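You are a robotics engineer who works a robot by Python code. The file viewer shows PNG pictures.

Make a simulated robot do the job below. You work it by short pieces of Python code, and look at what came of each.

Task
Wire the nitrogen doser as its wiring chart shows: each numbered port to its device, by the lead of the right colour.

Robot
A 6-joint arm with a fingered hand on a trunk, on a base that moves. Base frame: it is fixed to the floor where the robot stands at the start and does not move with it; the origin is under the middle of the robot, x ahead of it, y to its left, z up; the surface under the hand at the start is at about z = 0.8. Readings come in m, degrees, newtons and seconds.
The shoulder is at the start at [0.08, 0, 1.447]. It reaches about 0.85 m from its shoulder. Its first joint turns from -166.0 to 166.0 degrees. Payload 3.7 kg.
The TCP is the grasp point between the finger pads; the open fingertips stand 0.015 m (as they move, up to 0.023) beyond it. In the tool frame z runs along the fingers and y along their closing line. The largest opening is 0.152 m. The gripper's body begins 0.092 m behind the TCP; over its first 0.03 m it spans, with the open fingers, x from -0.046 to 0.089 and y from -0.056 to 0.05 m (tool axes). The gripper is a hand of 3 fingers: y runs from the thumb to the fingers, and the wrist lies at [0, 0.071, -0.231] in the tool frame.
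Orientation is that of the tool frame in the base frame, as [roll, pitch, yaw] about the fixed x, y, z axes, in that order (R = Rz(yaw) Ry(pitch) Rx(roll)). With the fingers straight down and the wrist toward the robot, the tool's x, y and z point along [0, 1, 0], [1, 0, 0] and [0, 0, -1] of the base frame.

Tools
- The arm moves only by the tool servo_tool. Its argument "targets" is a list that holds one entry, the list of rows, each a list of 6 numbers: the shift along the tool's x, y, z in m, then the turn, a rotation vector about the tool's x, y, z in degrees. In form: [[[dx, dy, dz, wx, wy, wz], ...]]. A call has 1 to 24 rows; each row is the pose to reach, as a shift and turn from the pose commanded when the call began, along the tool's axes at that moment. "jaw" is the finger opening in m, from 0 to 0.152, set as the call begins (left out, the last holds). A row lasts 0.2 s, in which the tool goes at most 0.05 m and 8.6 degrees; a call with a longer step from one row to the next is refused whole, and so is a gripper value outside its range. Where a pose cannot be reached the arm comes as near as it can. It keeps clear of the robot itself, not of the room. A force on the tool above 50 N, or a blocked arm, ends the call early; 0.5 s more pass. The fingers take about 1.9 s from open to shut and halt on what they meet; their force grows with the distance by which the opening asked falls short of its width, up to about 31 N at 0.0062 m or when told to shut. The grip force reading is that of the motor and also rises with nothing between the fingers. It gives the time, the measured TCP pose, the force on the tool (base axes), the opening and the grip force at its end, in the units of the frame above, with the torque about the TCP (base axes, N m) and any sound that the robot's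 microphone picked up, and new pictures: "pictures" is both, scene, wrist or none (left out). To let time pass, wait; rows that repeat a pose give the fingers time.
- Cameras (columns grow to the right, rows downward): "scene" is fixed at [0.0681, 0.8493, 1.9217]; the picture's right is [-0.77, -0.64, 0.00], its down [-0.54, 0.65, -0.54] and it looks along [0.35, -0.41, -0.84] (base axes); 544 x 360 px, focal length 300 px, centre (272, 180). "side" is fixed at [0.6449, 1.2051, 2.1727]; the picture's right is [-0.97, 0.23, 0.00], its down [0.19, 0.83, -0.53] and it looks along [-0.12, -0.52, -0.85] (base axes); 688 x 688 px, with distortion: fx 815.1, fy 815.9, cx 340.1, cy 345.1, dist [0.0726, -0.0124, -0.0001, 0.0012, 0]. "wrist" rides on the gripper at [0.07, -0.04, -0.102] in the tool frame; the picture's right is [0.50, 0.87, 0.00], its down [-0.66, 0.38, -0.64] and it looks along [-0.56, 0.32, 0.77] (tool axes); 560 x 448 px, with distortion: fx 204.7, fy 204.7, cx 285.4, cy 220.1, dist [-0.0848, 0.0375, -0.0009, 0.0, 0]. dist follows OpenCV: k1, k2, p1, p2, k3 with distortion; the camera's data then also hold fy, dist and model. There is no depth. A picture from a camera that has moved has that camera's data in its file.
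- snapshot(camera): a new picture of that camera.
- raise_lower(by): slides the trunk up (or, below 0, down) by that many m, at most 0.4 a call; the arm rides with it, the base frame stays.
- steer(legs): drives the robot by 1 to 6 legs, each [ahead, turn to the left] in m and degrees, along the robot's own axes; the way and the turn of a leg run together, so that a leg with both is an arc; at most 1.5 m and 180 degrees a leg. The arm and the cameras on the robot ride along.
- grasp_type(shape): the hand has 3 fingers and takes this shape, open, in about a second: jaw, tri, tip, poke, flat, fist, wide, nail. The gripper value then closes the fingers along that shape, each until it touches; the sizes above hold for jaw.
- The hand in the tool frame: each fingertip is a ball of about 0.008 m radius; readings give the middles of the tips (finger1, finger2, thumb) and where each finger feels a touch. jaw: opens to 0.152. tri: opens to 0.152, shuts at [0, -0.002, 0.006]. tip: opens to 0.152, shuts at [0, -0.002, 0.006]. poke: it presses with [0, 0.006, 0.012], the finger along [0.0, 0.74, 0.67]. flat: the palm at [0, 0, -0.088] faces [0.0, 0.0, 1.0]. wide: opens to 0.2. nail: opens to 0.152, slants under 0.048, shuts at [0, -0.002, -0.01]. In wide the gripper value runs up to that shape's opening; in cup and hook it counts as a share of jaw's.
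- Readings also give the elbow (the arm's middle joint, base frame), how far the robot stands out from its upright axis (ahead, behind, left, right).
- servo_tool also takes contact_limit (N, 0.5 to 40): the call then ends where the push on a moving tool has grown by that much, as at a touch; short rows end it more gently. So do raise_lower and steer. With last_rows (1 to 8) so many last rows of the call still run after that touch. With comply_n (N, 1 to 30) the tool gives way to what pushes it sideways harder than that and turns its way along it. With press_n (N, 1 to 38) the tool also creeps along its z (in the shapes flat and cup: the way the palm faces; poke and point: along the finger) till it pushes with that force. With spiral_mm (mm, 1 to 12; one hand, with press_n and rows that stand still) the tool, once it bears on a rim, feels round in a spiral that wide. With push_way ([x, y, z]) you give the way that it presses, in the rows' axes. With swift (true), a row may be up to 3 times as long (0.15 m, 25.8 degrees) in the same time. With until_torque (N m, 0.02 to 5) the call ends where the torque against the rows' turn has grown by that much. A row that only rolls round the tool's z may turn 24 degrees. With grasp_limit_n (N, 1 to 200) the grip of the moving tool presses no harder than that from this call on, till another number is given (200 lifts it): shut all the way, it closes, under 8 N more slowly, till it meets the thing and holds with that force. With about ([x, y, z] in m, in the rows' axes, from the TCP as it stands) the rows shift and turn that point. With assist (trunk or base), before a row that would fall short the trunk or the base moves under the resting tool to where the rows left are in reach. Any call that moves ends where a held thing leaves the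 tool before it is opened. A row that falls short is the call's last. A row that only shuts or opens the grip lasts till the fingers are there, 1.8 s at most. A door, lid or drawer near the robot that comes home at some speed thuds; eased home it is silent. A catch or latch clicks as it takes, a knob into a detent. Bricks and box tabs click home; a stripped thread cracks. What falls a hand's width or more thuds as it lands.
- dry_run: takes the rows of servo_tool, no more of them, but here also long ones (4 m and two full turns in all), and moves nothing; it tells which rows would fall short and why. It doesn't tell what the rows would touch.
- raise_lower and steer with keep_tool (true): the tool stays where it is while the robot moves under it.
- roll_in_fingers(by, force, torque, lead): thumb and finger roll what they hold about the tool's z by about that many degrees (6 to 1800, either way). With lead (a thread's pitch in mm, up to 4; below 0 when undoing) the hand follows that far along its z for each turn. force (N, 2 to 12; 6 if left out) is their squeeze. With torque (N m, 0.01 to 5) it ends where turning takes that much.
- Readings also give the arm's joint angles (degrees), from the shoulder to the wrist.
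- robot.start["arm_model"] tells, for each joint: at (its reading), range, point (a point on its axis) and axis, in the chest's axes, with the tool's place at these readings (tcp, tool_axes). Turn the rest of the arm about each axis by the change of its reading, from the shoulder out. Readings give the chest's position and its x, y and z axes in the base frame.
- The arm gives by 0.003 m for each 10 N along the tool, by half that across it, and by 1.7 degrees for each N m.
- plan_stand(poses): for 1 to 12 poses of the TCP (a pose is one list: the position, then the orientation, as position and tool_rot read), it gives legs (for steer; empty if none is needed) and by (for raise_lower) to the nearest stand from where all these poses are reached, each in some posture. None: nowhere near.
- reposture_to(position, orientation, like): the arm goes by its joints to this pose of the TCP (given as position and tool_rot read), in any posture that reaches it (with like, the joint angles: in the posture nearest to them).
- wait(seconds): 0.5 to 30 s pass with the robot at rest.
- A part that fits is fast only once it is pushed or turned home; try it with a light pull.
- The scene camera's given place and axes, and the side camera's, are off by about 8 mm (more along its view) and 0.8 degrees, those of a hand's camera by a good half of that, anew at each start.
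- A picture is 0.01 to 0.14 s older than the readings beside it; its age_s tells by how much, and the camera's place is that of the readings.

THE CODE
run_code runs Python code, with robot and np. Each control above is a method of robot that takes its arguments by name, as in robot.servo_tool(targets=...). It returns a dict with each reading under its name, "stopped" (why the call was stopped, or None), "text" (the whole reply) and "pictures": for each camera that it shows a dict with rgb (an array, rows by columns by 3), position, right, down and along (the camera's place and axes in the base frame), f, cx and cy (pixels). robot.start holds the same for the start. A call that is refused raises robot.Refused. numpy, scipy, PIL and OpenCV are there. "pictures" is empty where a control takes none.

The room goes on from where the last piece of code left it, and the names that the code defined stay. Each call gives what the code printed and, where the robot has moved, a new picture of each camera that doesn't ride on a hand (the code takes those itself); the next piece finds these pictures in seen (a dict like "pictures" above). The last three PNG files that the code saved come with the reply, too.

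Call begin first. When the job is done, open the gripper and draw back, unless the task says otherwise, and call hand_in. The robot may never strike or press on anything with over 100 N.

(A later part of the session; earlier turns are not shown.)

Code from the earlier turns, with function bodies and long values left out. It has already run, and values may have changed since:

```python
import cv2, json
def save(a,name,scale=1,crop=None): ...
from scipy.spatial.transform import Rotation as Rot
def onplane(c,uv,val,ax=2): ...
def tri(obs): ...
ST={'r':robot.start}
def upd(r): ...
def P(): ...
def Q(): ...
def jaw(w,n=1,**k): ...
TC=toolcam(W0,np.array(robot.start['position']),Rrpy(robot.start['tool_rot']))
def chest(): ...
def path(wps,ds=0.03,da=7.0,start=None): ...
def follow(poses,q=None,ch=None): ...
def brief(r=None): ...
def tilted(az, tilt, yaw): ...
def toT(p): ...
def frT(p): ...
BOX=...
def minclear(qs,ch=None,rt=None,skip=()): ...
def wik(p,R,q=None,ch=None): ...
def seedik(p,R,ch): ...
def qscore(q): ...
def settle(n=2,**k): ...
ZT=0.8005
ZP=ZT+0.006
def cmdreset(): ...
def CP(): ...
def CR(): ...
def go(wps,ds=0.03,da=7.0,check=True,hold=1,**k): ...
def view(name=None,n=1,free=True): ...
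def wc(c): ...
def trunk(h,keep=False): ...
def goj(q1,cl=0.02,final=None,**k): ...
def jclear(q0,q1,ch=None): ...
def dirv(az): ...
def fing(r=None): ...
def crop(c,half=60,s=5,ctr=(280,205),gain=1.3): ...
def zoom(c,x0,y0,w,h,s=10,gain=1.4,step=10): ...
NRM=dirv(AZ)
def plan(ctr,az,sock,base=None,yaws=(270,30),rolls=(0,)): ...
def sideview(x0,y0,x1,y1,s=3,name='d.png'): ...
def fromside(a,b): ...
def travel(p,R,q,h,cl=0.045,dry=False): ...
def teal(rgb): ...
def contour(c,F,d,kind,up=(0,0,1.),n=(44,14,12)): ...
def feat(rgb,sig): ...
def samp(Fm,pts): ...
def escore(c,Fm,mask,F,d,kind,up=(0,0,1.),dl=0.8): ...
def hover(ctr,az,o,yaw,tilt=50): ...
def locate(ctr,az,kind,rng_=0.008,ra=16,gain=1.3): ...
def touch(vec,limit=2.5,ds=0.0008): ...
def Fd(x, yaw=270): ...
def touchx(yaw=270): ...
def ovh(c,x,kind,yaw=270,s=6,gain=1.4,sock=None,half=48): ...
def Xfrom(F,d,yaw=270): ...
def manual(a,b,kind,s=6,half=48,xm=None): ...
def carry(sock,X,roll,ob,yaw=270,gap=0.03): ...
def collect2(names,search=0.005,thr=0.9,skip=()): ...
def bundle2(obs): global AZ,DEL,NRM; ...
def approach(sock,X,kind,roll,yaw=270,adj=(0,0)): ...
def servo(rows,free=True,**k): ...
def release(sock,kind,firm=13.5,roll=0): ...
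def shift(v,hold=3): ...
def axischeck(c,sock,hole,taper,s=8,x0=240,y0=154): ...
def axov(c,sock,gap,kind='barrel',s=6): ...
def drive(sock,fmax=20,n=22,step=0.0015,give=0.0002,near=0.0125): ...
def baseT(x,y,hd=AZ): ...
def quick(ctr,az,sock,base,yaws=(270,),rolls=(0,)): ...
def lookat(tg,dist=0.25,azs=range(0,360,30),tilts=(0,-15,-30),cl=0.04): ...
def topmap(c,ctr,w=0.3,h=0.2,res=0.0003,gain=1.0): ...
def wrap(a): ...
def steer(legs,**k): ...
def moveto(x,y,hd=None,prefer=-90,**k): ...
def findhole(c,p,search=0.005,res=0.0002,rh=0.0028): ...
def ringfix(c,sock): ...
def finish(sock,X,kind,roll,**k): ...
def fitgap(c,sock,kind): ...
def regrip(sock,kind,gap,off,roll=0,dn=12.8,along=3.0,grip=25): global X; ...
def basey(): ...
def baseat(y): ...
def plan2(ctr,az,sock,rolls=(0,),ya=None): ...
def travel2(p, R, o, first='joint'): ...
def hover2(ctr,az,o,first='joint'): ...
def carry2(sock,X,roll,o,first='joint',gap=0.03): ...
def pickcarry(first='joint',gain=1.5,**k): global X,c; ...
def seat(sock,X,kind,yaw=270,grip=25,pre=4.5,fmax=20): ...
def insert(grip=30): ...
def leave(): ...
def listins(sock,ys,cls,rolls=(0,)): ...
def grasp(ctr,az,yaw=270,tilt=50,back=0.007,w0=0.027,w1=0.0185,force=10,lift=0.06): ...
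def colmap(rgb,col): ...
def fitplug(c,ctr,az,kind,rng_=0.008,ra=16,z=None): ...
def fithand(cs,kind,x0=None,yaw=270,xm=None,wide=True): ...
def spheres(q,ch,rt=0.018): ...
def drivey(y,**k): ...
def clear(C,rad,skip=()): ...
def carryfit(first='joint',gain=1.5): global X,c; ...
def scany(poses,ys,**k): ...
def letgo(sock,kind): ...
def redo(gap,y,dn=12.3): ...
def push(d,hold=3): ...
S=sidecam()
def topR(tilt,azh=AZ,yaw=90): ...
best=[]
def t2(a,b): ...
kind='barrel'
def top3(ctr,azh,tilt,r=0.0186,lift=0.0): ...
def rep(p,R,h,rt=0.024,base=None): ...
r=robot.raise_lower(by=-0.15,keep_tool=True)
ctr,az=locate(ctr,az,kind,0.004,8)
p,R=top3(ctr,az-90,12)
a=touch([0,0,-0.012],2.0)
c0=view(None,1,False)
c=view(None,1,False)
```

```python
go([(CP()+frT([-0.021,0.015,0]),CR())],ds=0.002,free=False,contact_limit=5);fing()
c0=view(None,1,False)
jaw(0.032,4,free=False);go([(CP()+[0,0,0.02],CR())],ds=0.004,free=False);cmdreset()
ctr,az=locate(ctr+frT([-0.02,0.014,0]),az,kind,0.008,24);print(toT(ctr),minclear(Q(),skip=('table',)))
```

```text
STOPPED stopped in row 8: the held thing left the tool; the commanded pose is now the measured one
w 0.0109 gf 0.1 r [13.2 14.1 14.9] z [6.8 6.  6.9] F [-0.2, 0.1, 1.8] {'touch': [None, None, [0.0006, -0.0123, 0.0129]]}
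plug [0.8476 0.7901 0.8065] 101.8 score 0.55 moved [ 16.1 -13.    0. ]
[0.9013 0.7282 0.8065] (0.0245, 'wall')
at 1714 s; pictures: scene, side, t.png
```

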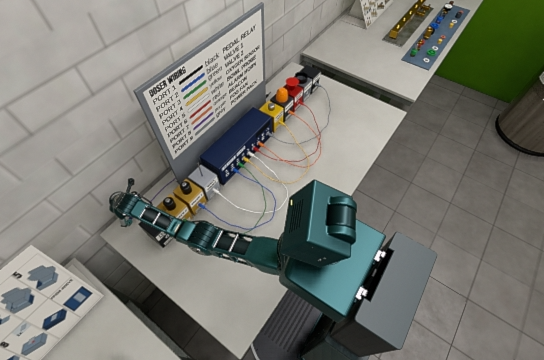

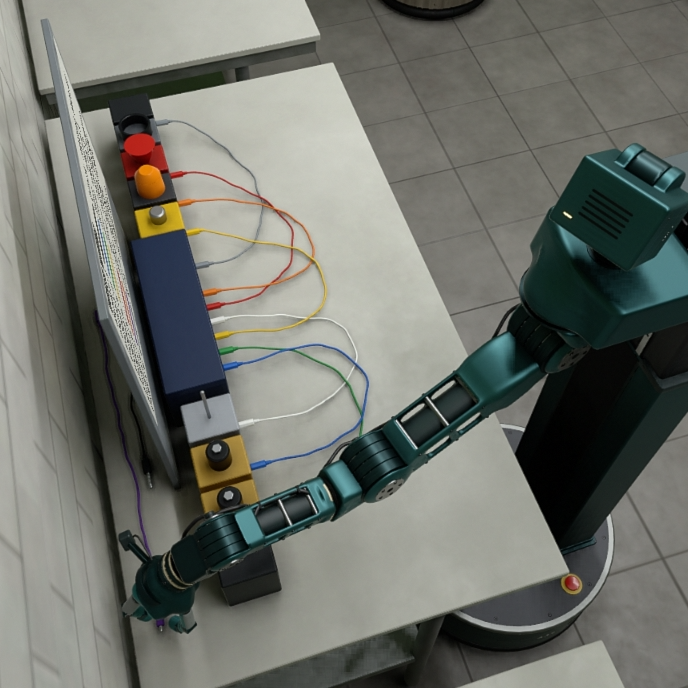

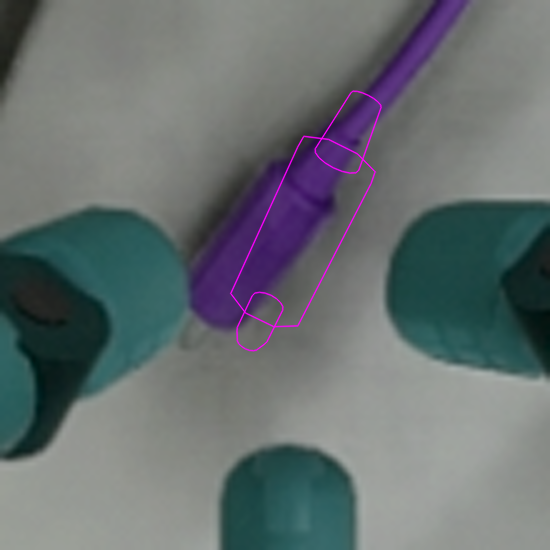

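```python
BOX['nbL']=([0.24,0.975,0.7],[0.96,2,0.81]);BOX['nbLthings']=([0.5,1.0,0.8],[0.96,2,1.1]);BOX['nbR']=([0.24,-2,0.7],[0.96,-0.585,0.81])
go([(CP()+[0,0,0.05],CR())],ds=0.01);trunk(1.33);go([(frT([0.6,0.72,1.08]),CR())])
best=[]
for h in (1.33,1.4):
  ch=list(chest());ch[2]=h
  for cpos in [(0.05,1.05,0.9),(0.05,0.15,0.9),(0.0,0.2,0.85)]:
    for ro in range(0,360,30):
      tg=frT([0.42,0.6,0.27]);cp=frT(cpos);al=(tg-cp)/np.linalg.norm(tg-cp)
      R0=Rot.align_vectors([al],[TC['along']])[0].as_matrix();R=Rot.from_rotvec(al*np.radians(ro)).as_matrix()@R0;p=cp-R@TC['position']
      for s in seedik(p,R,ch):
        mc=minclear(s,ch,0.084);jc=jclear(Q(),s,ch)
        if mc[0]>0.05: best.append((round(qscore(s)),h,cpos,ro,s.round(),mc,jc,p,R))
best.sort(key=lambda b:-b[0])
for i,b in enumerate(best[:14]): print(i,b[:7])
```

```text
Traceback (most recent call last):
  File "code134", line 2, in <module>
    go([(CP()+[0,0,0.05],CR())],ds=0.01);trunk(1.33);go([(frT([0.6,0.72,1.08]),CR())])
                                                     ~~^^^^^^^^^^^^^^^^^^^^^^^^^^^^^^^
  File "code18", line 37, in go
    i=int(np.argmax(es));raise RuntimeError(f'path bad: err {es.max():.4f} at {i}/{len(es)} q={qs[i].round()} jump {jump:.0f}')
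                         ^^^^^^^^^^^^^^^^^^^^^^^^^^^^^^^^^^^^^^^^^^^^^^^^^^^^^^^^^^^^^^^^^^^^^^^^^^^^^^^^^^^^^^^^^^^^^^^^^^^^^^
RuntimeError: path bad: err 0.0071 at 9/10 q=[ -24.   29.  136.  -22. -114. -172.] jump 14
at 1719 s; pictures: scene, side
```

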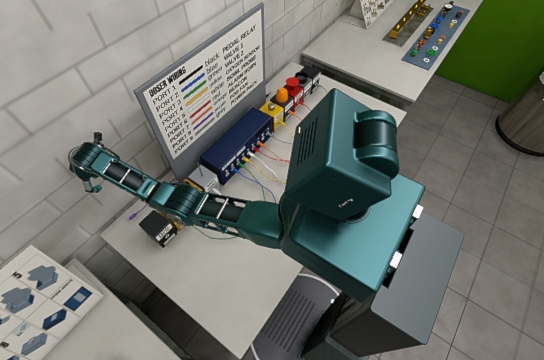

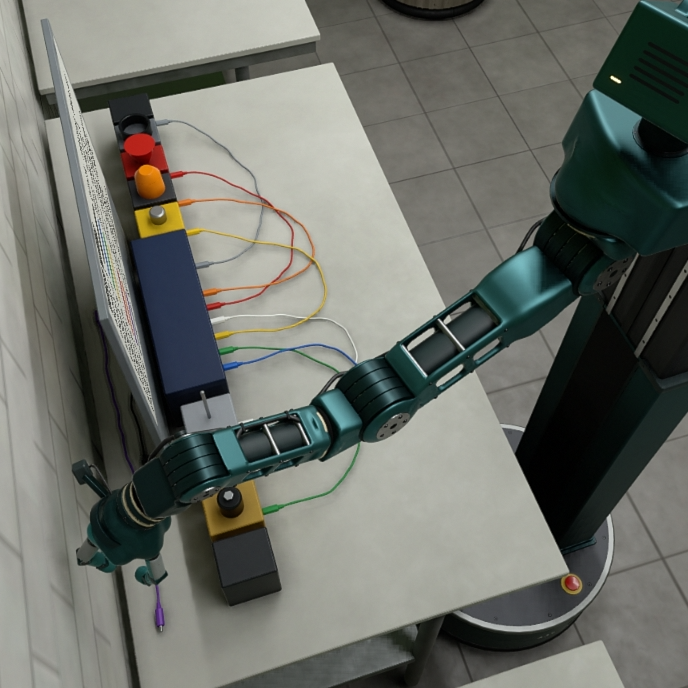

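```python
go([(frT([0.72,0.74,1.04]),CR())]);brief()
best=[]
for h in (1.33,):
  ch=list(chest());ch[2]=h
  for cpos in [(0.05,1.05,0.9),(0.05,0.15,0.9),(0.0,0.2,0.85)]:
    for ro in range(0,360,30):
      tg=frT([0.42,0.6,0.27]);cp=frT(cpos);al=(tg-cp)/np.linalg.norm(tg-cp)
      R0=Rot.align_vectors([al],[TC['along']])[0].as_matrix();R=Rot.from_rotvec(al*np.radians(ro)).as_matrix()@R0;p=cp-R@TC['position']
      for s in seedik(p,R,ch):
        mc=minclear(s,ch,0.084);jc=jclear(Q(),s,ch)
        if mc[0]>0.05: best.append((round(qscore(s)),h,cpos,ro,s.round(),mc,jc,p,R))
best.sort(key=lambda b:-b[0])
for i,b in enumerate(best[:14]): print(i,b[:7])
```

```text
p [0.6644, 0.7899, 1.0427] rot [-167.2, -0.2, -85.2] F [-0.3, 0.9, -1.2] w 0.0322 gf 0.1 q [-20.0, 34.0, 107.0, -17.0, -91.0, -167.0] ch [0.093, 0.592, 1.328, 6.269] stop None
0 (32, 1.33, (0.05, 1.05, 0.9), 240, array([-107.,   13.,   92.,   13.,  -83.,  121.]), (0.0702, 'nbL'), (-0.0702, 'nbLthings'))
1 (30, 1.33, (0.05, 0.15, 0.9), 180, array([114.,   8.,  97.,  23., -78., 142.]), (0.054, 'column'), (0.0202, 'chart'))
2 (18, 1.33, (0.0, 0.2, 0.85), 240, array([ 102.,   30.,   45.,  -35.,  -81., -154.]), (0.0802, 'column'), (-0.0185, 'table'))
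3 (15, 1.33, (0.05, 1.05, 0.9), 210, array([ -95.,   21.,   79.,   38., -100.,   97.]), (0.0852, 'table'), (-0.0646, 'nbLthings'))
4 (4, 1.33, (0.05, 1.05, 0.9), 180, array([ -90.,   39.,   39.,   47., -111.,   69.]), (0.0634, 'nbL'), (-0.0624, 'nbLthings'))
5 (0, 1.33, (0.05, 0.15, 0.9), 210, array([101.,  15.,  89., -11., -81., 172.]), (0.0535, 'table'), (0.0025, 'chart'))
at 1721 s; pictures: scene, side
```

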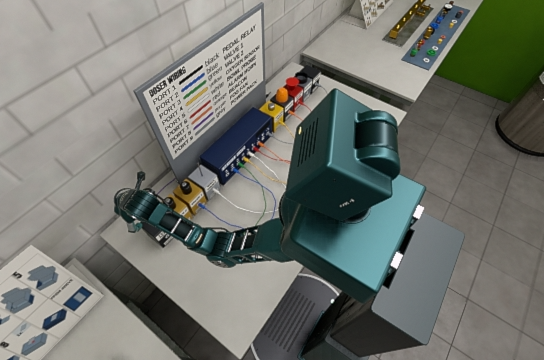

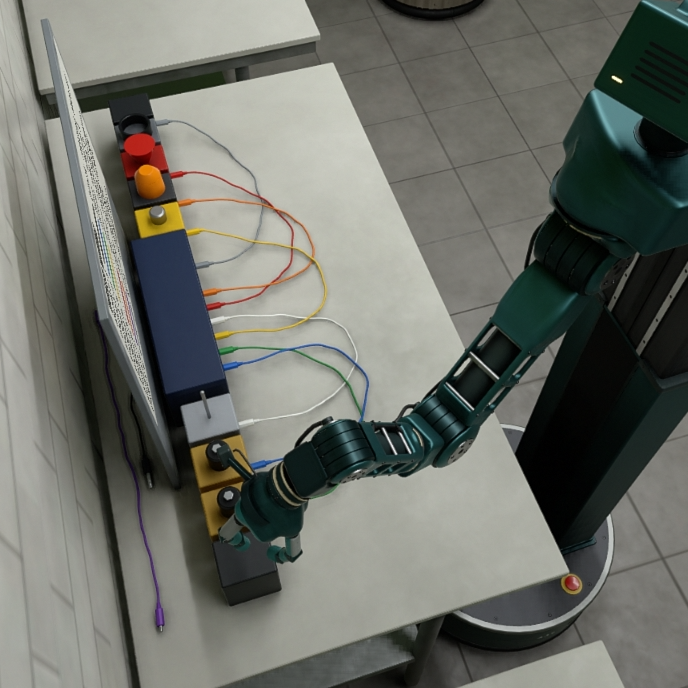

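```python
trunk(1.45)
goj(np.array([-10,15,115,-17,-85,-160.]),0.05);goj(np.array([102,15,95,-25,-85,-155.]),0.05);goj(np.array([104,25,55,-35,-81,-154.]),0.05)
jaw(0.152,5);print(minclear(Q(),(*chest()[:2],1.15,chest()[3])))
trunk(1.33);u1=view('u1',2)
if minclear(Q(),(*chest()[:2],1.15,chest()[3]))[0]>0.04: trunk(1.15)
u2=view('u2',2);brief()
g=lambda c:cv2.resize((255*(c['rgb']/255.)**0.6).astype(np.uint8),None,fx=2,fy=2,interpolation=cv2.INTER_CUBIC)
save(g(u1),'a.png');save(g(u2),'b.png')
```

```text
(0.0219, 'table')
p [0.0269, 0.2753, 0.7547] rot [154.3, -31.9, 148.0] F [-0.6, 0.0, 0.0] w 0.151 gf 0.1 q [104.0, 25.0, 55.0, -35.0, -81.0, -154.0] ch [0.094, 0.593, 1.334, 6.269] stop None
at 1739 s; pictures: scene, side, a.png, b.png
```

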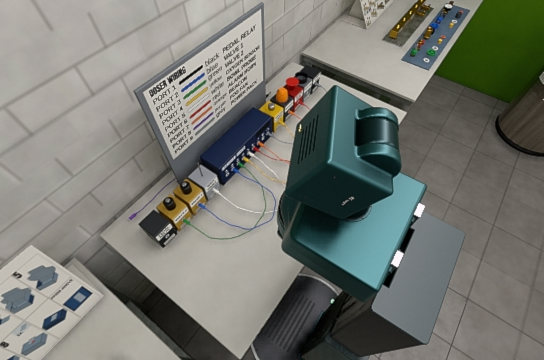

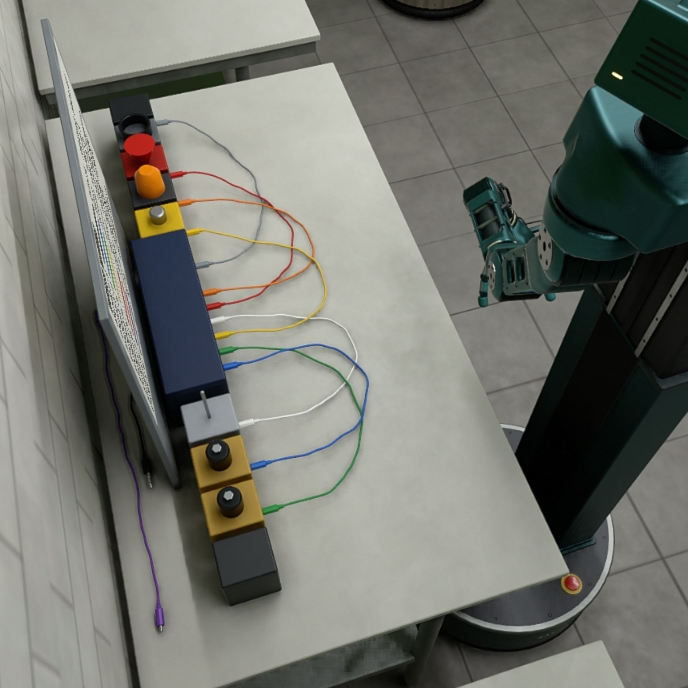

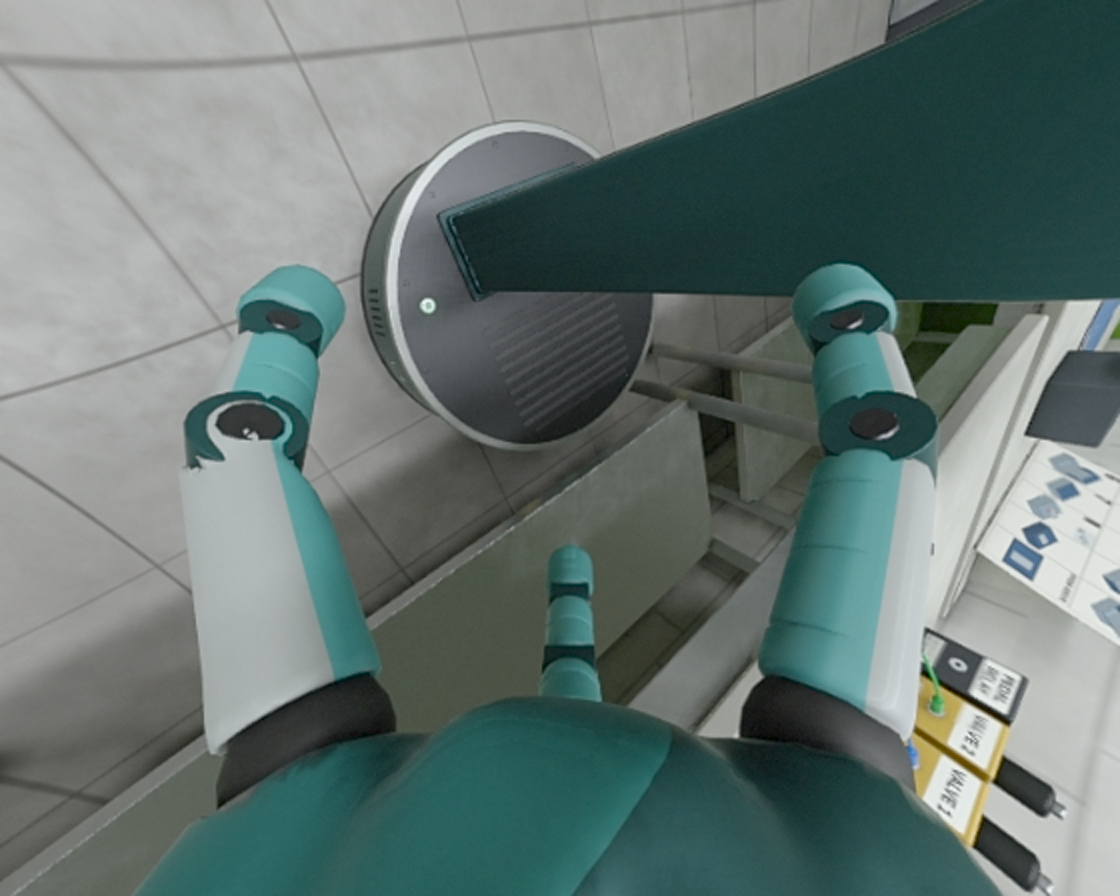

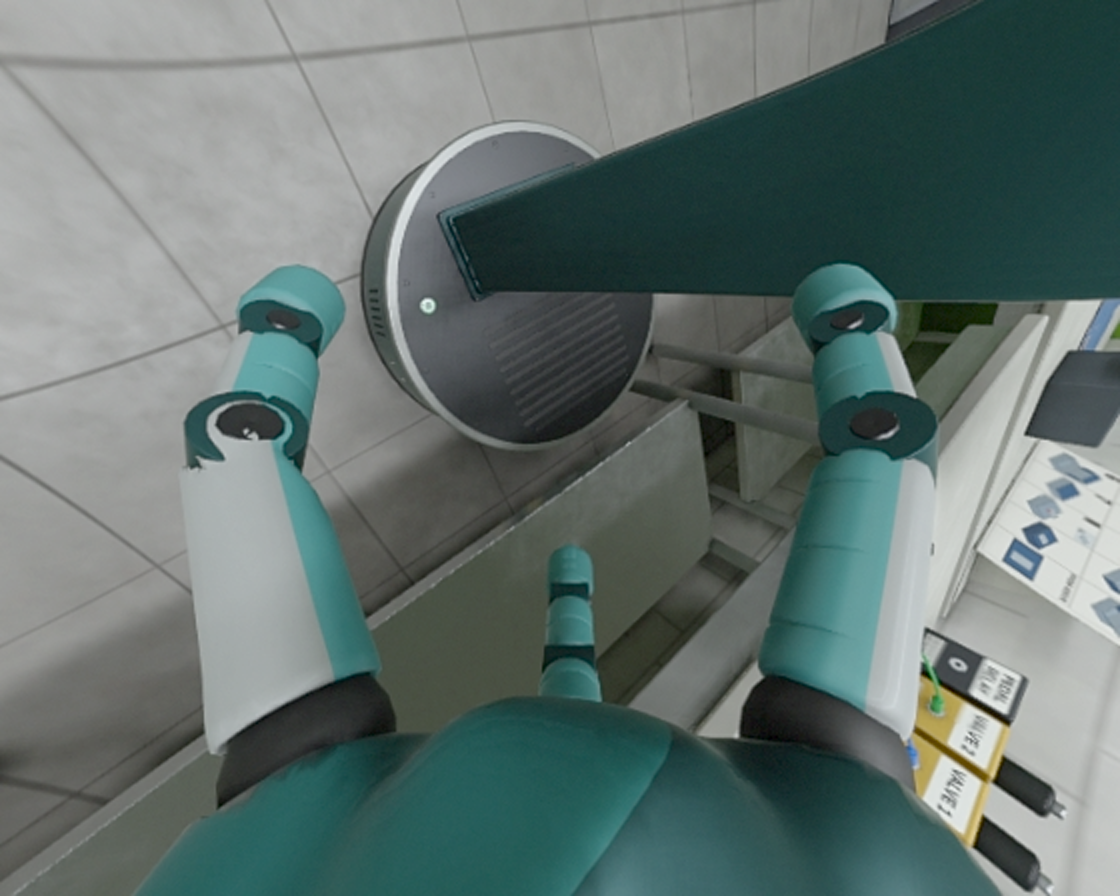

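```python
U=wc(u1);h2=lambda a:(a[0]/2-.25,a[1]/2-.25)
print('foot',toT(onplane(U,h2((636,387)),0)).round(3), tri([(U,h2((636,387))),(S,(411,684))]))
print('corner',toT(tri([(U,h2((685,402))),(S,(414,657))])[0]).round(3))
for z in (0.2,0.24,0.27,0.3,0.33):
    print(z,[toT(onplane(U,h2(a),z))[:2].round(3) for a in [(680,400),(600,462),(450,560),(100,810)]],'side',toT(onplane(S,(415,624),z))[:2].round(3))
print('rim',[toT(onplane(U,h2(a),0.24))[:2].round(3) for a in [(530,451),(590,432),(635,385),(515,120),(385,260)]])
save(zoom(u1,280,160,120,90,8,1.8),'a.png')
```

```text
foot [0.528 0.927 0.   ] (array([0.4025, 0.878 , 0.0981]), [0.44, 1.0])
corner [0.458 0.827 0.278]
0.2 [array([0.506, 0.893]), array([0.517, 0.612]), array([0.497, 0.229]), array([ 0.499, -0.318])] side [0.421 0.746]
0.24 [array([0.474, 0.853]), array([0.484, 0.588]), array([0.466, 0.228]), array([ 0.468, -0.285])] side [0.427 0.754]
0.27 [array([0.45 , 0.822]), array([0.459, 0.57 ]), array([0.442, 0.228]), array([ 0.444, -0.261])] side [0.432 0.76 ]
0.3 [array([0.426, 0.791]), array([0.435, 0.552]), array([0.418, 0.227]), array([ 0.42 , -0.236])] side [0.437 0.766]
0.33 [array([0.402, 0.76 ]), array([0.41 , 0.534]), array([0.395, 0.227]), array([ 0.396, -0.212])] side [0.442 0.773]
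rim [array([0.364, 0.45 ]), array([0.404, 0.586]), array([0.369, 0.727]), array([-0.129,  0.622]), array([-0.013,  0.361])]
at 1739 s; pictures: a.png
```

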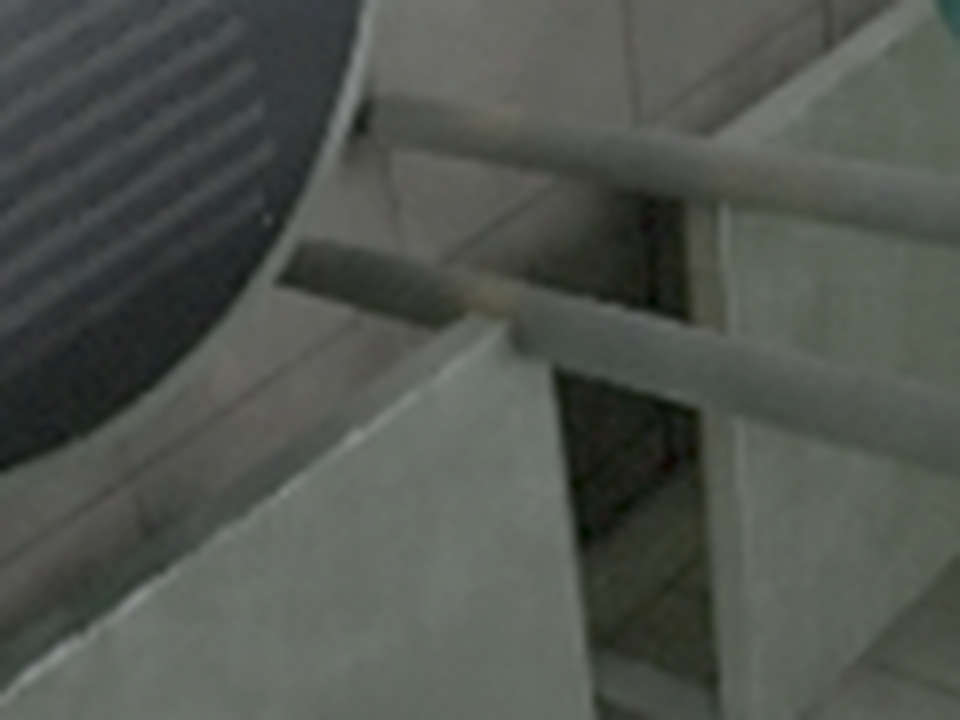

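```python
jaw(0.032,5);trunk(1.45)
goj(np.array([102,15,95,-25,-85,-155.]),0.04);goj(np.array([-15,20,110,-17,-85,-160.]),0.05)
r=steer([[0.02,0]]);c_=chest();print(toT([*c_[:2],0]),c_,r['stopped'])
ctr=frT([0.904,0.736,ZP]);az=90
for h in (1.075,1.1,1.125):
    for t in (4,6): rep(*top3(ctr,az-90,t),h)
```

```text
[0.1556 0.5849 0.    ] (0.1139, 0.5944, 1.4512, np.float64(6.2693250170345545)) None
1.075 [ -13.   72.   33.  -15.  -64. -159.] {'devs': 0.051, 'topsL': 0.042, 'wall': 0.011}
1.075 [ -13.   69.   40.  -15.  -66. -160.] {'devs': 0.046, 'topsL': 0.037, 'wall': 0.013}
1.1 [ -13.   71.   31.  -15.  -60. -158.] {'devs': 0.051, 'topsL': 0.047, 'wall': 0.011}
1.1 [ -13.   67.   38.  -16.  -62. -159.] {'devs': 0.046, 'topsL': 0.041, 'wall': 0.013}
1.125 [ -13.   70.   26.  -16.  -55. -157.] {'devs': 0.051, 'topsL': 0.053, 'wall': 0.011}
1.125 [ -13.   66.   35.  -16.  -58. -158.] {'devs': 0.046, 'topsL': 0.047, 'wall': 0.013}
at 1756 s; pictures: scene, side
```

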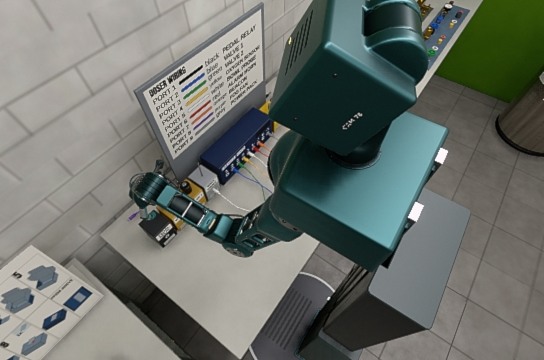

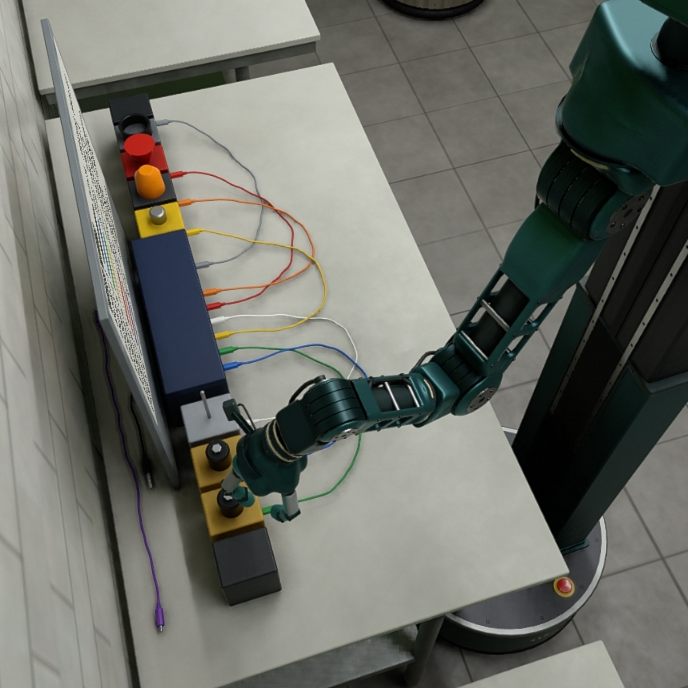

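```python
p,R=top3(ctr,az-90,4)
trunk(1.36);go([(frT([0.86,0.74,1.03]),R)]);print(minclear(Q()))
trunk(1.26);brief();print(minclear(Q(),skip=('table',)))
go([(p+[0,0,0.12]-NRM*0.02,R)],ds=0.01)
r=upd(robot.raise_lower(by=1.15-chest()[2],keep_tool=True));cmdreset();brief()
go([(p+[0,0,0.095]-NRM*0.012,R)],ds=0.01)
trunk(1.10);brief();print(minclear(Q(),skip=('table',)))
go([(p+[0,0,0.04]-NRM*0.008,R)],ds=0.005,contact_limit=3);brief()
ctr,az=locate(ctr,az,kind,0.008,16);print(toT(ctr))
```

```text
(0.0508, 'wall')
p [0.8056, 0.799, 0.9283] rot [-175.8, 0.0, -90.0] F [0.1, 0.8, -1.1] w 0.0319 gf 0.1 q [-14.0, 56.0, 54.0, -15.0, -68.0, -159.0] ch [0.112, 0.594, 1.259, 6.269] stop None
(0.0361, 'devs')
p [0.8247, 0.7972, 0.9334] rot [-176.1, 0.0, -89.9] F [0.1, 0.3, -0.7] w 0.0319 gf 0.2 q [-13.0, 70.0, 49.0, -14.0, -77.0, -163.0] ch [0.113, 0.595, 1.15, 6.269] stop None
p [0.8316, 0.797, 0.8597] rot [-176.1, 0.0, -89.9] F [0.4, 0.1, 1.0] w 0.0319 gf 0.1 q [-13.0, 69.0, 44.0, -14.0, -72.0, -162.0] ch [0.113, 0.594, 1.099, 6.269] stop None
(0.0239, 'wall')
p [0.8371, 0.7957, 0.855] rot [-176.1, 0.0, -89.9] F [0.0, -0.3, 0.5] w 0.0319 gf 0.1 q [-13.0, 71.0, 40.0, -14.0, -69.0, -161.0] ch [0.113, 0.594, 1.099, 6.269] stop None
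plug [0.8518 0.793  0.8065] 90.5 score 1.73 moved [ 2.  -5.1  0. ]
[0.9057 0.7308 0.8065]
at 1769 s; pictures: scene, side, t.png
```

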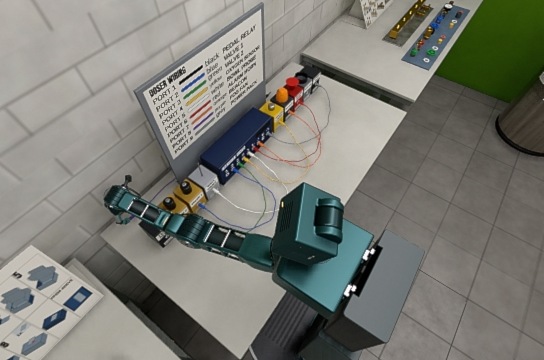

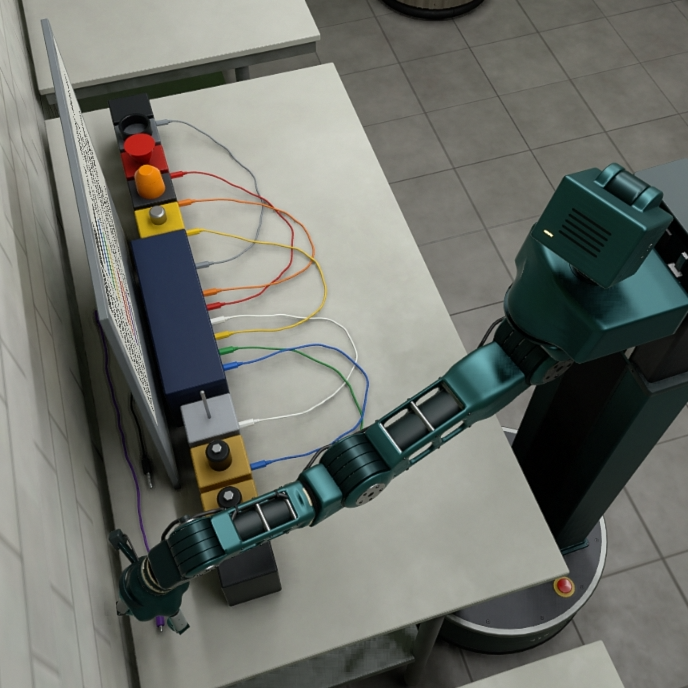

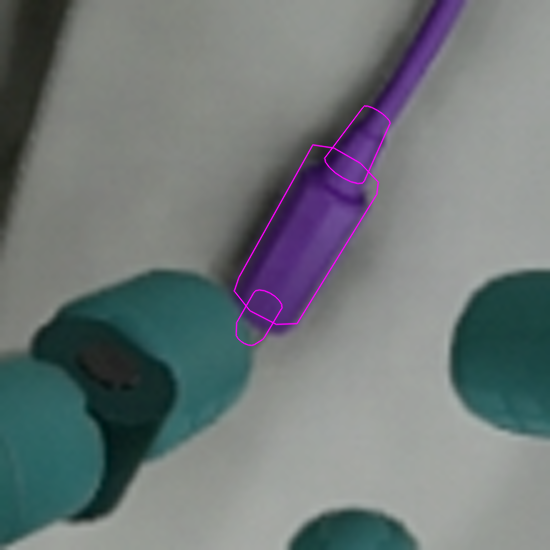

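```python
ctr=ctr+0.0025*dirv(az)
def grasp3(ctr,azh,tilt,force=10,r=0.0165):
    p,R=top3(ctr,azh,tilt,r)
    go([(p+[0,0,0.022],R)],ds=0.004,contact_limit=3,jaw=0.03);cmdreset();view();print(ST['r']['stopped'])
    go([(p+[0,0,0.008],R)],ds=0.003,contact_limit=3)
    a=touch([0,0,-0.012],2.5);print(a,P()-p);fing()
    c0=view(None,1,False)
    jaw(0.023,4,free=False,grasp_limit_n=force)
    a=touch([0,0,-0.004],2.5,0.0007);print(a,P()-p);fing()
    F=np.array(settle(3,free=False)['mean force'])
    if F[2]<1.5: F=shift([0,0,-0.0008]);print(F,P()-p)
    for w in (0.016,0.009,0.003,0.0):
        rr=jaw(w,6,free=False,grasp_limit_n=force);fing()
        if rr['gripper_force']>force*0.8: break
    c=view(None,1,False)
    return c0,c
c0,c=grasp3(ctr,az-90,4)
save(np.hstack([crop(c0,55,5),crop(c,55,5)]),'t.png')
```

```text
None
True [0.0003 0.0009 0.0012]
w 0.0304 gf 0.0 r [23.1 22.8 22.1] z [6.  5.6 5.4] F [0.0, -0.9, 0.8] {'touch': [None, [-0.0166, 0.0152, 0.0153], None]}
True [-0.0011  0.0013  0.0016]
w 0.0222 gf 0.0 r [20.1 19.9 20.6] z [5.6 6.2 6.1] F [0.5, -1.2, 0.7] {'touch': [[0.013, 0.0129, 0.0165], [-0.0132, 0.0131, 0.0158], None]}
w 0.0175 gf 5.6 r [10.5 10.8 16.9] z [3.6 2.4 6.3] F [0.09, 0.31, 0.67] {'touch': [[0.0083, 0.0003, 0.0103], [-0.0089, -0.0017, 0.0087], [-0.0008, -0.0115, 0.0079]]}
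w 0.0189 gf 7.2 r [10.5 10.8 16.9] z [3.6 2.4 6.3] F [-0.17, 0.24, 0.36] {'touch': [[0.0095, 0.0001, 0.0101], [-0.0088, -0.0005, 0.0082], [0.0002, -0.0109, 0.0079]]}
w 0.0189 gf 6.9 r [10.5 10.8 16.9] z [3.6 2.4 6.3] F [-0.09, 0.13, 0.34] {'touch': [[0.0096, 0.0002, 0.0101], [-0.0096, -0.001, 0.01], [0.0, -0.0107, 0.0084]]}
w 0.0189 gf 7.0 r [10.5 10.8 16.9] z [3.6 2.4 6.3] F [-0.04, 0.05, 0.46] {'touch': [[0.0086, 0.0002, 0.0093], [-0.0083, -0.0006, 0.0094], [0.0003, -0.0105, 0.0078]]}
at 1785 s; pictures: scene, side, t.png
```

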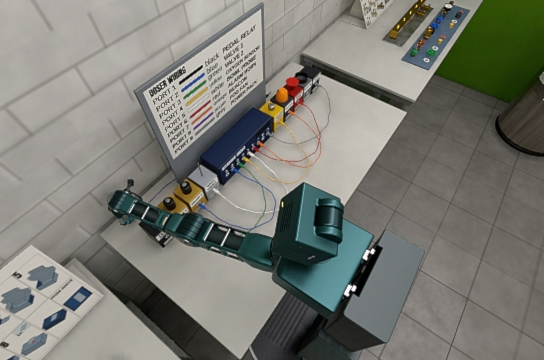

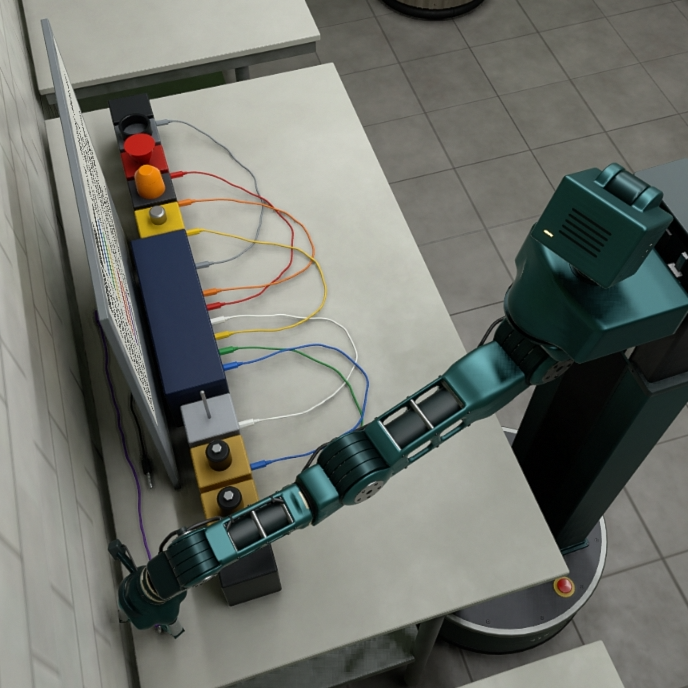

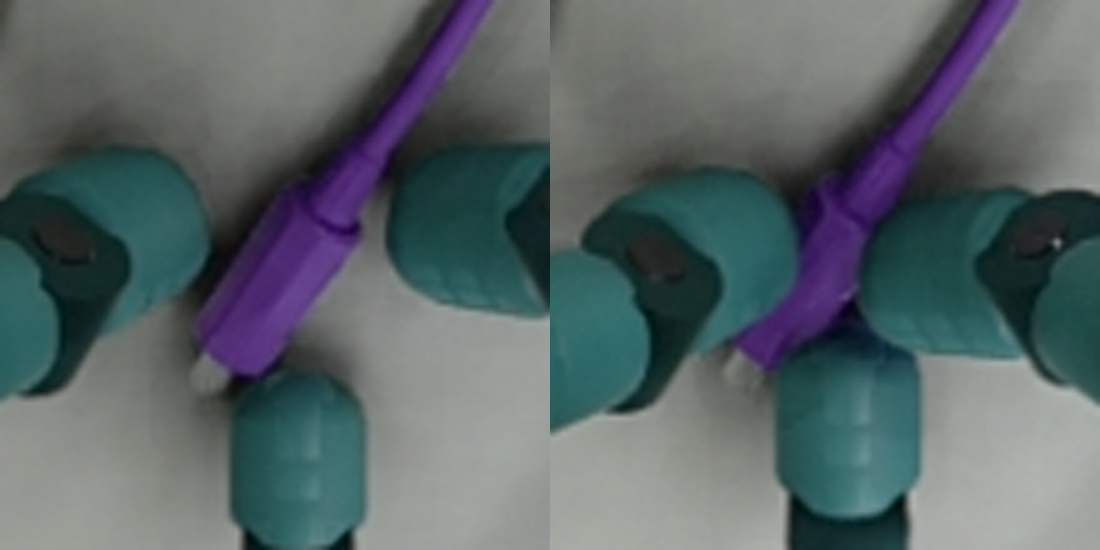

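```python
go([(CP()+[0,0,0.007],CR())],ds=0.002,free=False);fing();c0=view(None,1,False)
if ST['r']['gripper_force']>4 and not ST['r']['stopped']:
    cmdreset();go([(CP()+frT([-0.025,0.02,0]),CR())],ds=0.003);fing()
c=view(None,1,False);print(toT(P()))
save(np.hstack([crop(c0,55,5),crop(c,55,5)]),'t.png')
```

```text
w 0.0189 gf 7.4 r [10.5 10.8 16.9] z [3.6 2.4 6.3] F [0.0, -1.1, 0.4] {'touch': [[0.0093, -0.0003, 0.01], [-0.0091, -0.0013, 0.0093], [0.0004, -0.0114, 0.0081]]}
w 0.0189 gf 7.2 r [10.5 10.8 16.9] z [3.6 2.4 6.3] F [-0.7, -0.4, -0.4] {'touch': [[0.0075, 0.0007, 0.01], [-0.0091, -0.0016, 0.0088], [-0.0005, -0.0115, 0.0076]]}
[0.8773 0.7541 0.8203]
at 1789 s; pictures: scene, side, t.png
```

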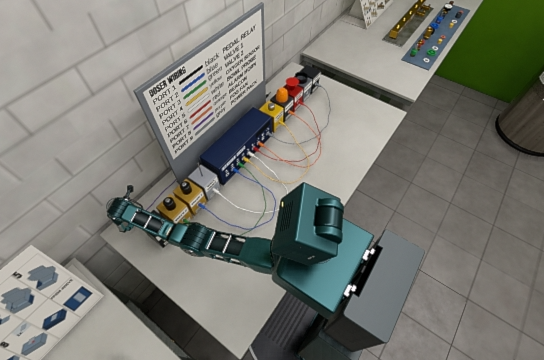

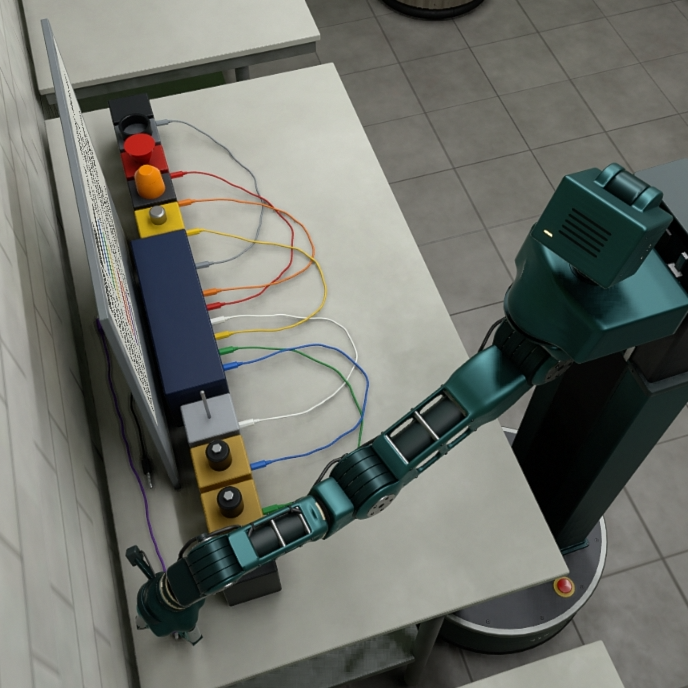

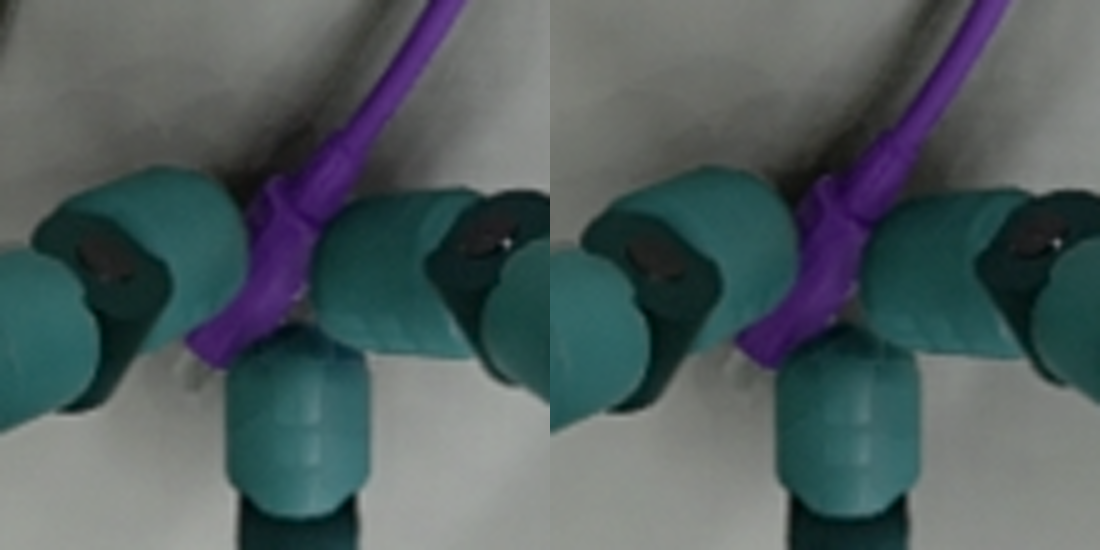

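```python
AH=az-90
def held3():
    t=ST['r'].get('touch') or [None]*3
    if ST['r']['stopped'] or ST['r']['gripper_force']<4 or sum(x is not None for x in t)<2: fing();raise RuntimeError('hold?')
def mv(pT,tilt,azh=None,ds=0.008,da=2.5):
    p=frT(pT);R=tilted(AH if azh is None else azh,tilt,270)
    ps=path([(p,R)],ds,da,start=(CP(),CR()));qs,es=follow(ps);mc=minclear(qs[::2],skip=('table',))
    if mc[0]<0.01: raise RuntimeError(f'clear {mc}')
    go([(p,R)],ds=ds,da=da);print(toT(P()).round(3),Q().round(),mc,end=' ');fing();held3()
mv([0.882,0.765,0.87],5,ds=0.005)
mv([0.89,0.775,0.95],15)
trunk(1.25);fing();held3()
c=view(None,1);save(np.hstack([crop(c,55,5),cv2.resize(c['rgb'],(688,550))]),'t.png')
```

```text
[0.882 0.766 0.87 ] [ -16.   70.   44.  -16.  -72. -159.] (0.0313, 'wall') w 0.0189 gf 6.7 r [10.5 10.8 16.9] z [3.6 2.4 6.3] F [-0.5, -0.5, -0.3] {'touch': [[0.0097, -0.0002, 0.0097], [-0.0082, -0.0013, 0.0094], [0.0, -0.0102, 0.0085]]}
[0.89  0.777 0.95 ] [ -18.   71.   57.  -20.  -76. -161.] (0.0299, 'wall') w 0.0189 gf 7.2 r [10.5 10.8 16.9] z [3.6 2.4 6.3] F [0.8, 0.8, 0.4] {'touch': [[0.0094, -0.0005, 0.0101], [-0.009, -0.0009, 0.0084], [-0.0004, -0.0103, 0.0077]]}
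w 0.0189 gf 6.9 r [10.5 10.8 16.9] z [3.6 2.4 6.3] F [-0.6, 0.2, -0.2] {'touch': [[0.0091, -0.0003, 0.0106], [-0.0091, -0.0013, 0.0091], [0.0001, -0.0106, 0.0084]]}
at 1798 s; pictures: scene, side, t.png
```

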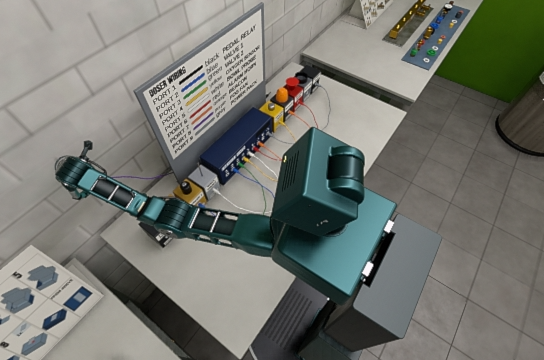

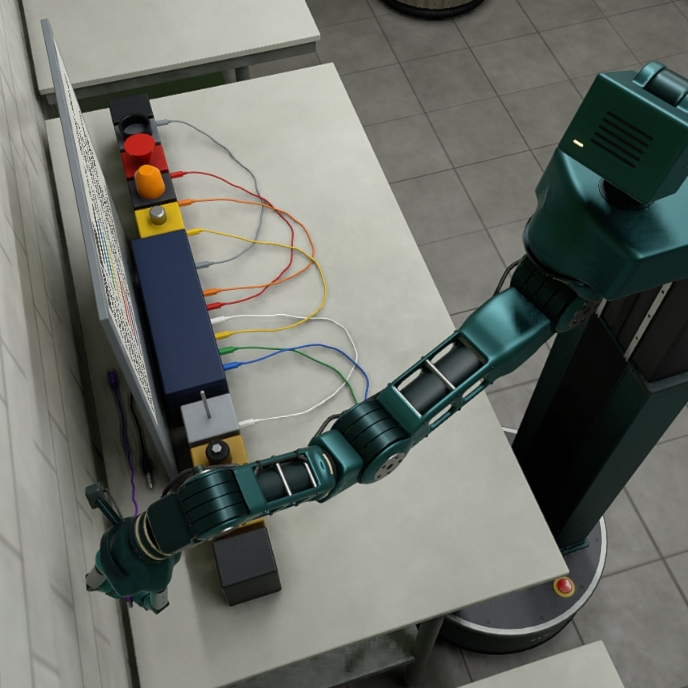

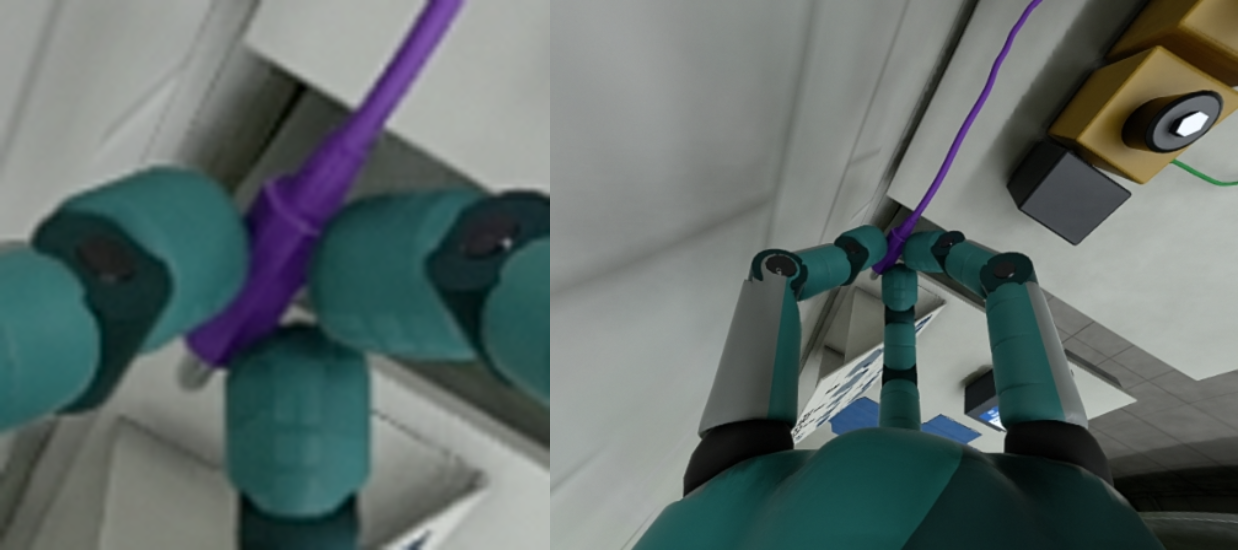

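```python
mv([0.895,0.785,1.15],35)
trunk(1.36);fing();held3()
trunk(1.47);fing();held3()
c=view(None,1);save(np.hstack([crop(c,55,5),cv2.resize(c['rgb'],(688,550))]),'t.png');print(toT(P()))
```

```text
[0.895 0.786 1.151] [ -22.   62.   77.  -28.  -69. -162.] (0.0306, 'wall') w 0.0189 gf 7.1 r [10.5 10.8 16.9] z [3.6 2.4 6.3] F [0.4, -0.5, 0.1] {'touch': [[0.0093, -0.0003, 0.0103], [-0.0086, -0.001, 0.0102], [0.0001, -0.0109, 0.0078]]}
w 0.0189 gf 6.8 r [10.5 10.8 16.9] z [3.6 2.4 6.3] F [-0.5, 0.5, 0.5] {'touch': [[0.0086, 0.0009, 0.0101], [-0.0088, -0.0011, 0.01], [0.0008, -0.0111, 0.0076]]}
w 0.0189 gf 7.1 r [10.5 10.8 16.9] z [3.6 2.4 6.3] F [-1.0, 0.5, -0.8] {'touch': [[0.0089, 0.0003, 0.0095], [-0.0082, -0.0008, 0.0098], [-0.0002, -0.0109, 0.0084]]}
[0.8949 0.7848 1.371 ]
at 1806 s; pictures: scene, side, t.png
```

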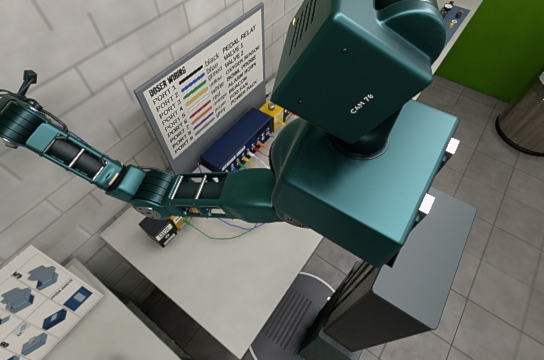

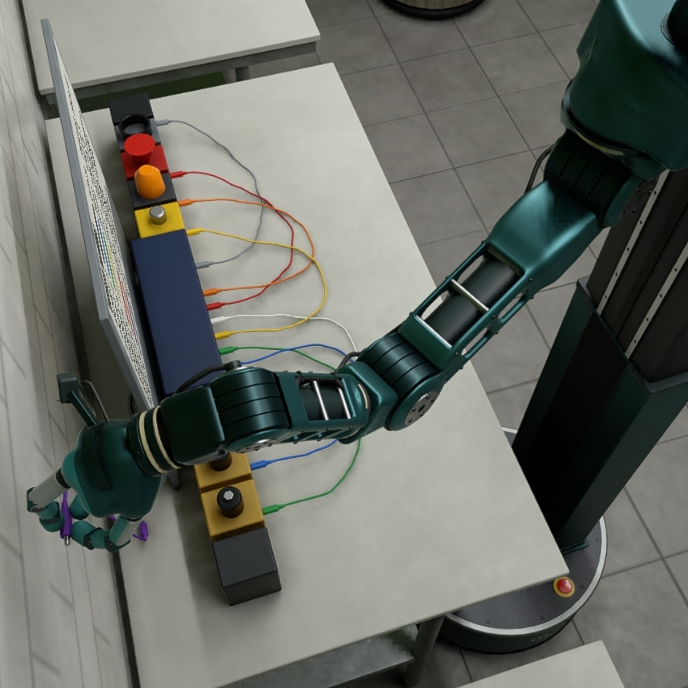

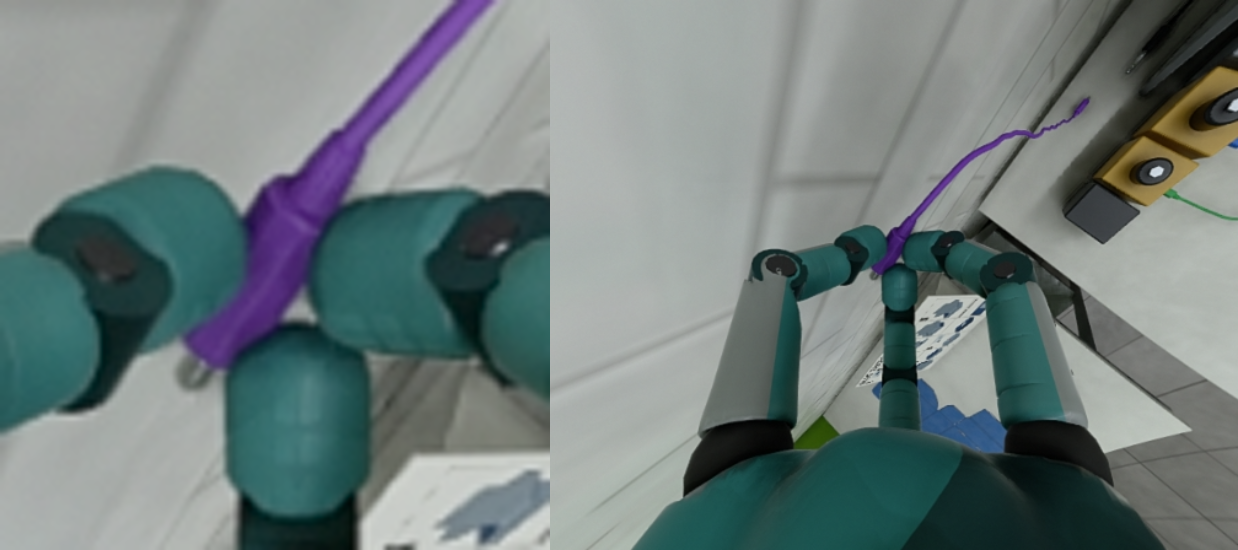

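```python
for pT,t in [([0.885,0.80,1.47],50),([0.875,0.80,1.58],60)]:
    print(wik(frT(pT),tilted(AH,t,270)))
mv([0.885,0.80,1.47],50,ds=0.006)
upd(robot.wait(seconds=2))
mv([0.875,0.80,1.58],60,ds=0.006)
upd(robot.wait(seconds=3))
c=view(None,1);save(np.hstack([crop(c,55,5),cv2.resize(c['rgb'],(688,550))]),'t.png');print(toT(P()))
```

```text
(array([ -25.4625,   64.4569,   85.4024,  -35.0098,  -64.5676, -163.2522]), np.float64(2.1273266083145172e-06))
(array([ -26.8621,   72.7997,   85.6898,  -36.8469,  -62.2433, -167.0932]), np.float64(2.4911414868047413e-07))
[0.884 0.8   1.47 ] [ -26.   64.   86.  -35.  -65. -163.] (0.0406, 'wall') w 0.0189 gf 6.9 r [10.5 10.8 16.9] z [3.6 2.4 6.3] F [0.4, -0.1, -0.4] {'touch': [[0.01, -0.0002, 0.0114], [-0.0093, -0.0008, 0.0101], [-0.0006, -0.0105, 0.0085]]}
[0.874 0.801 1.58 ] [ -27.   73.   86.  -37.  -62. -167.] (0.0572, 'wall') w 0.0189 gf 7.1 r [11.3 10.8 16.9] z [2.8 2.4 6.3] F [0.2, -0.1, -1.0] {'touch': [[0.0095, -0.0003, 0.0107], [-0.0084, -0.001, 0.0107], [0.0004, -0.0112, 0.0075]]}
[0.8738 0.8012 1.5804]
at 1821 s; pictures: scene, side, t.png
```

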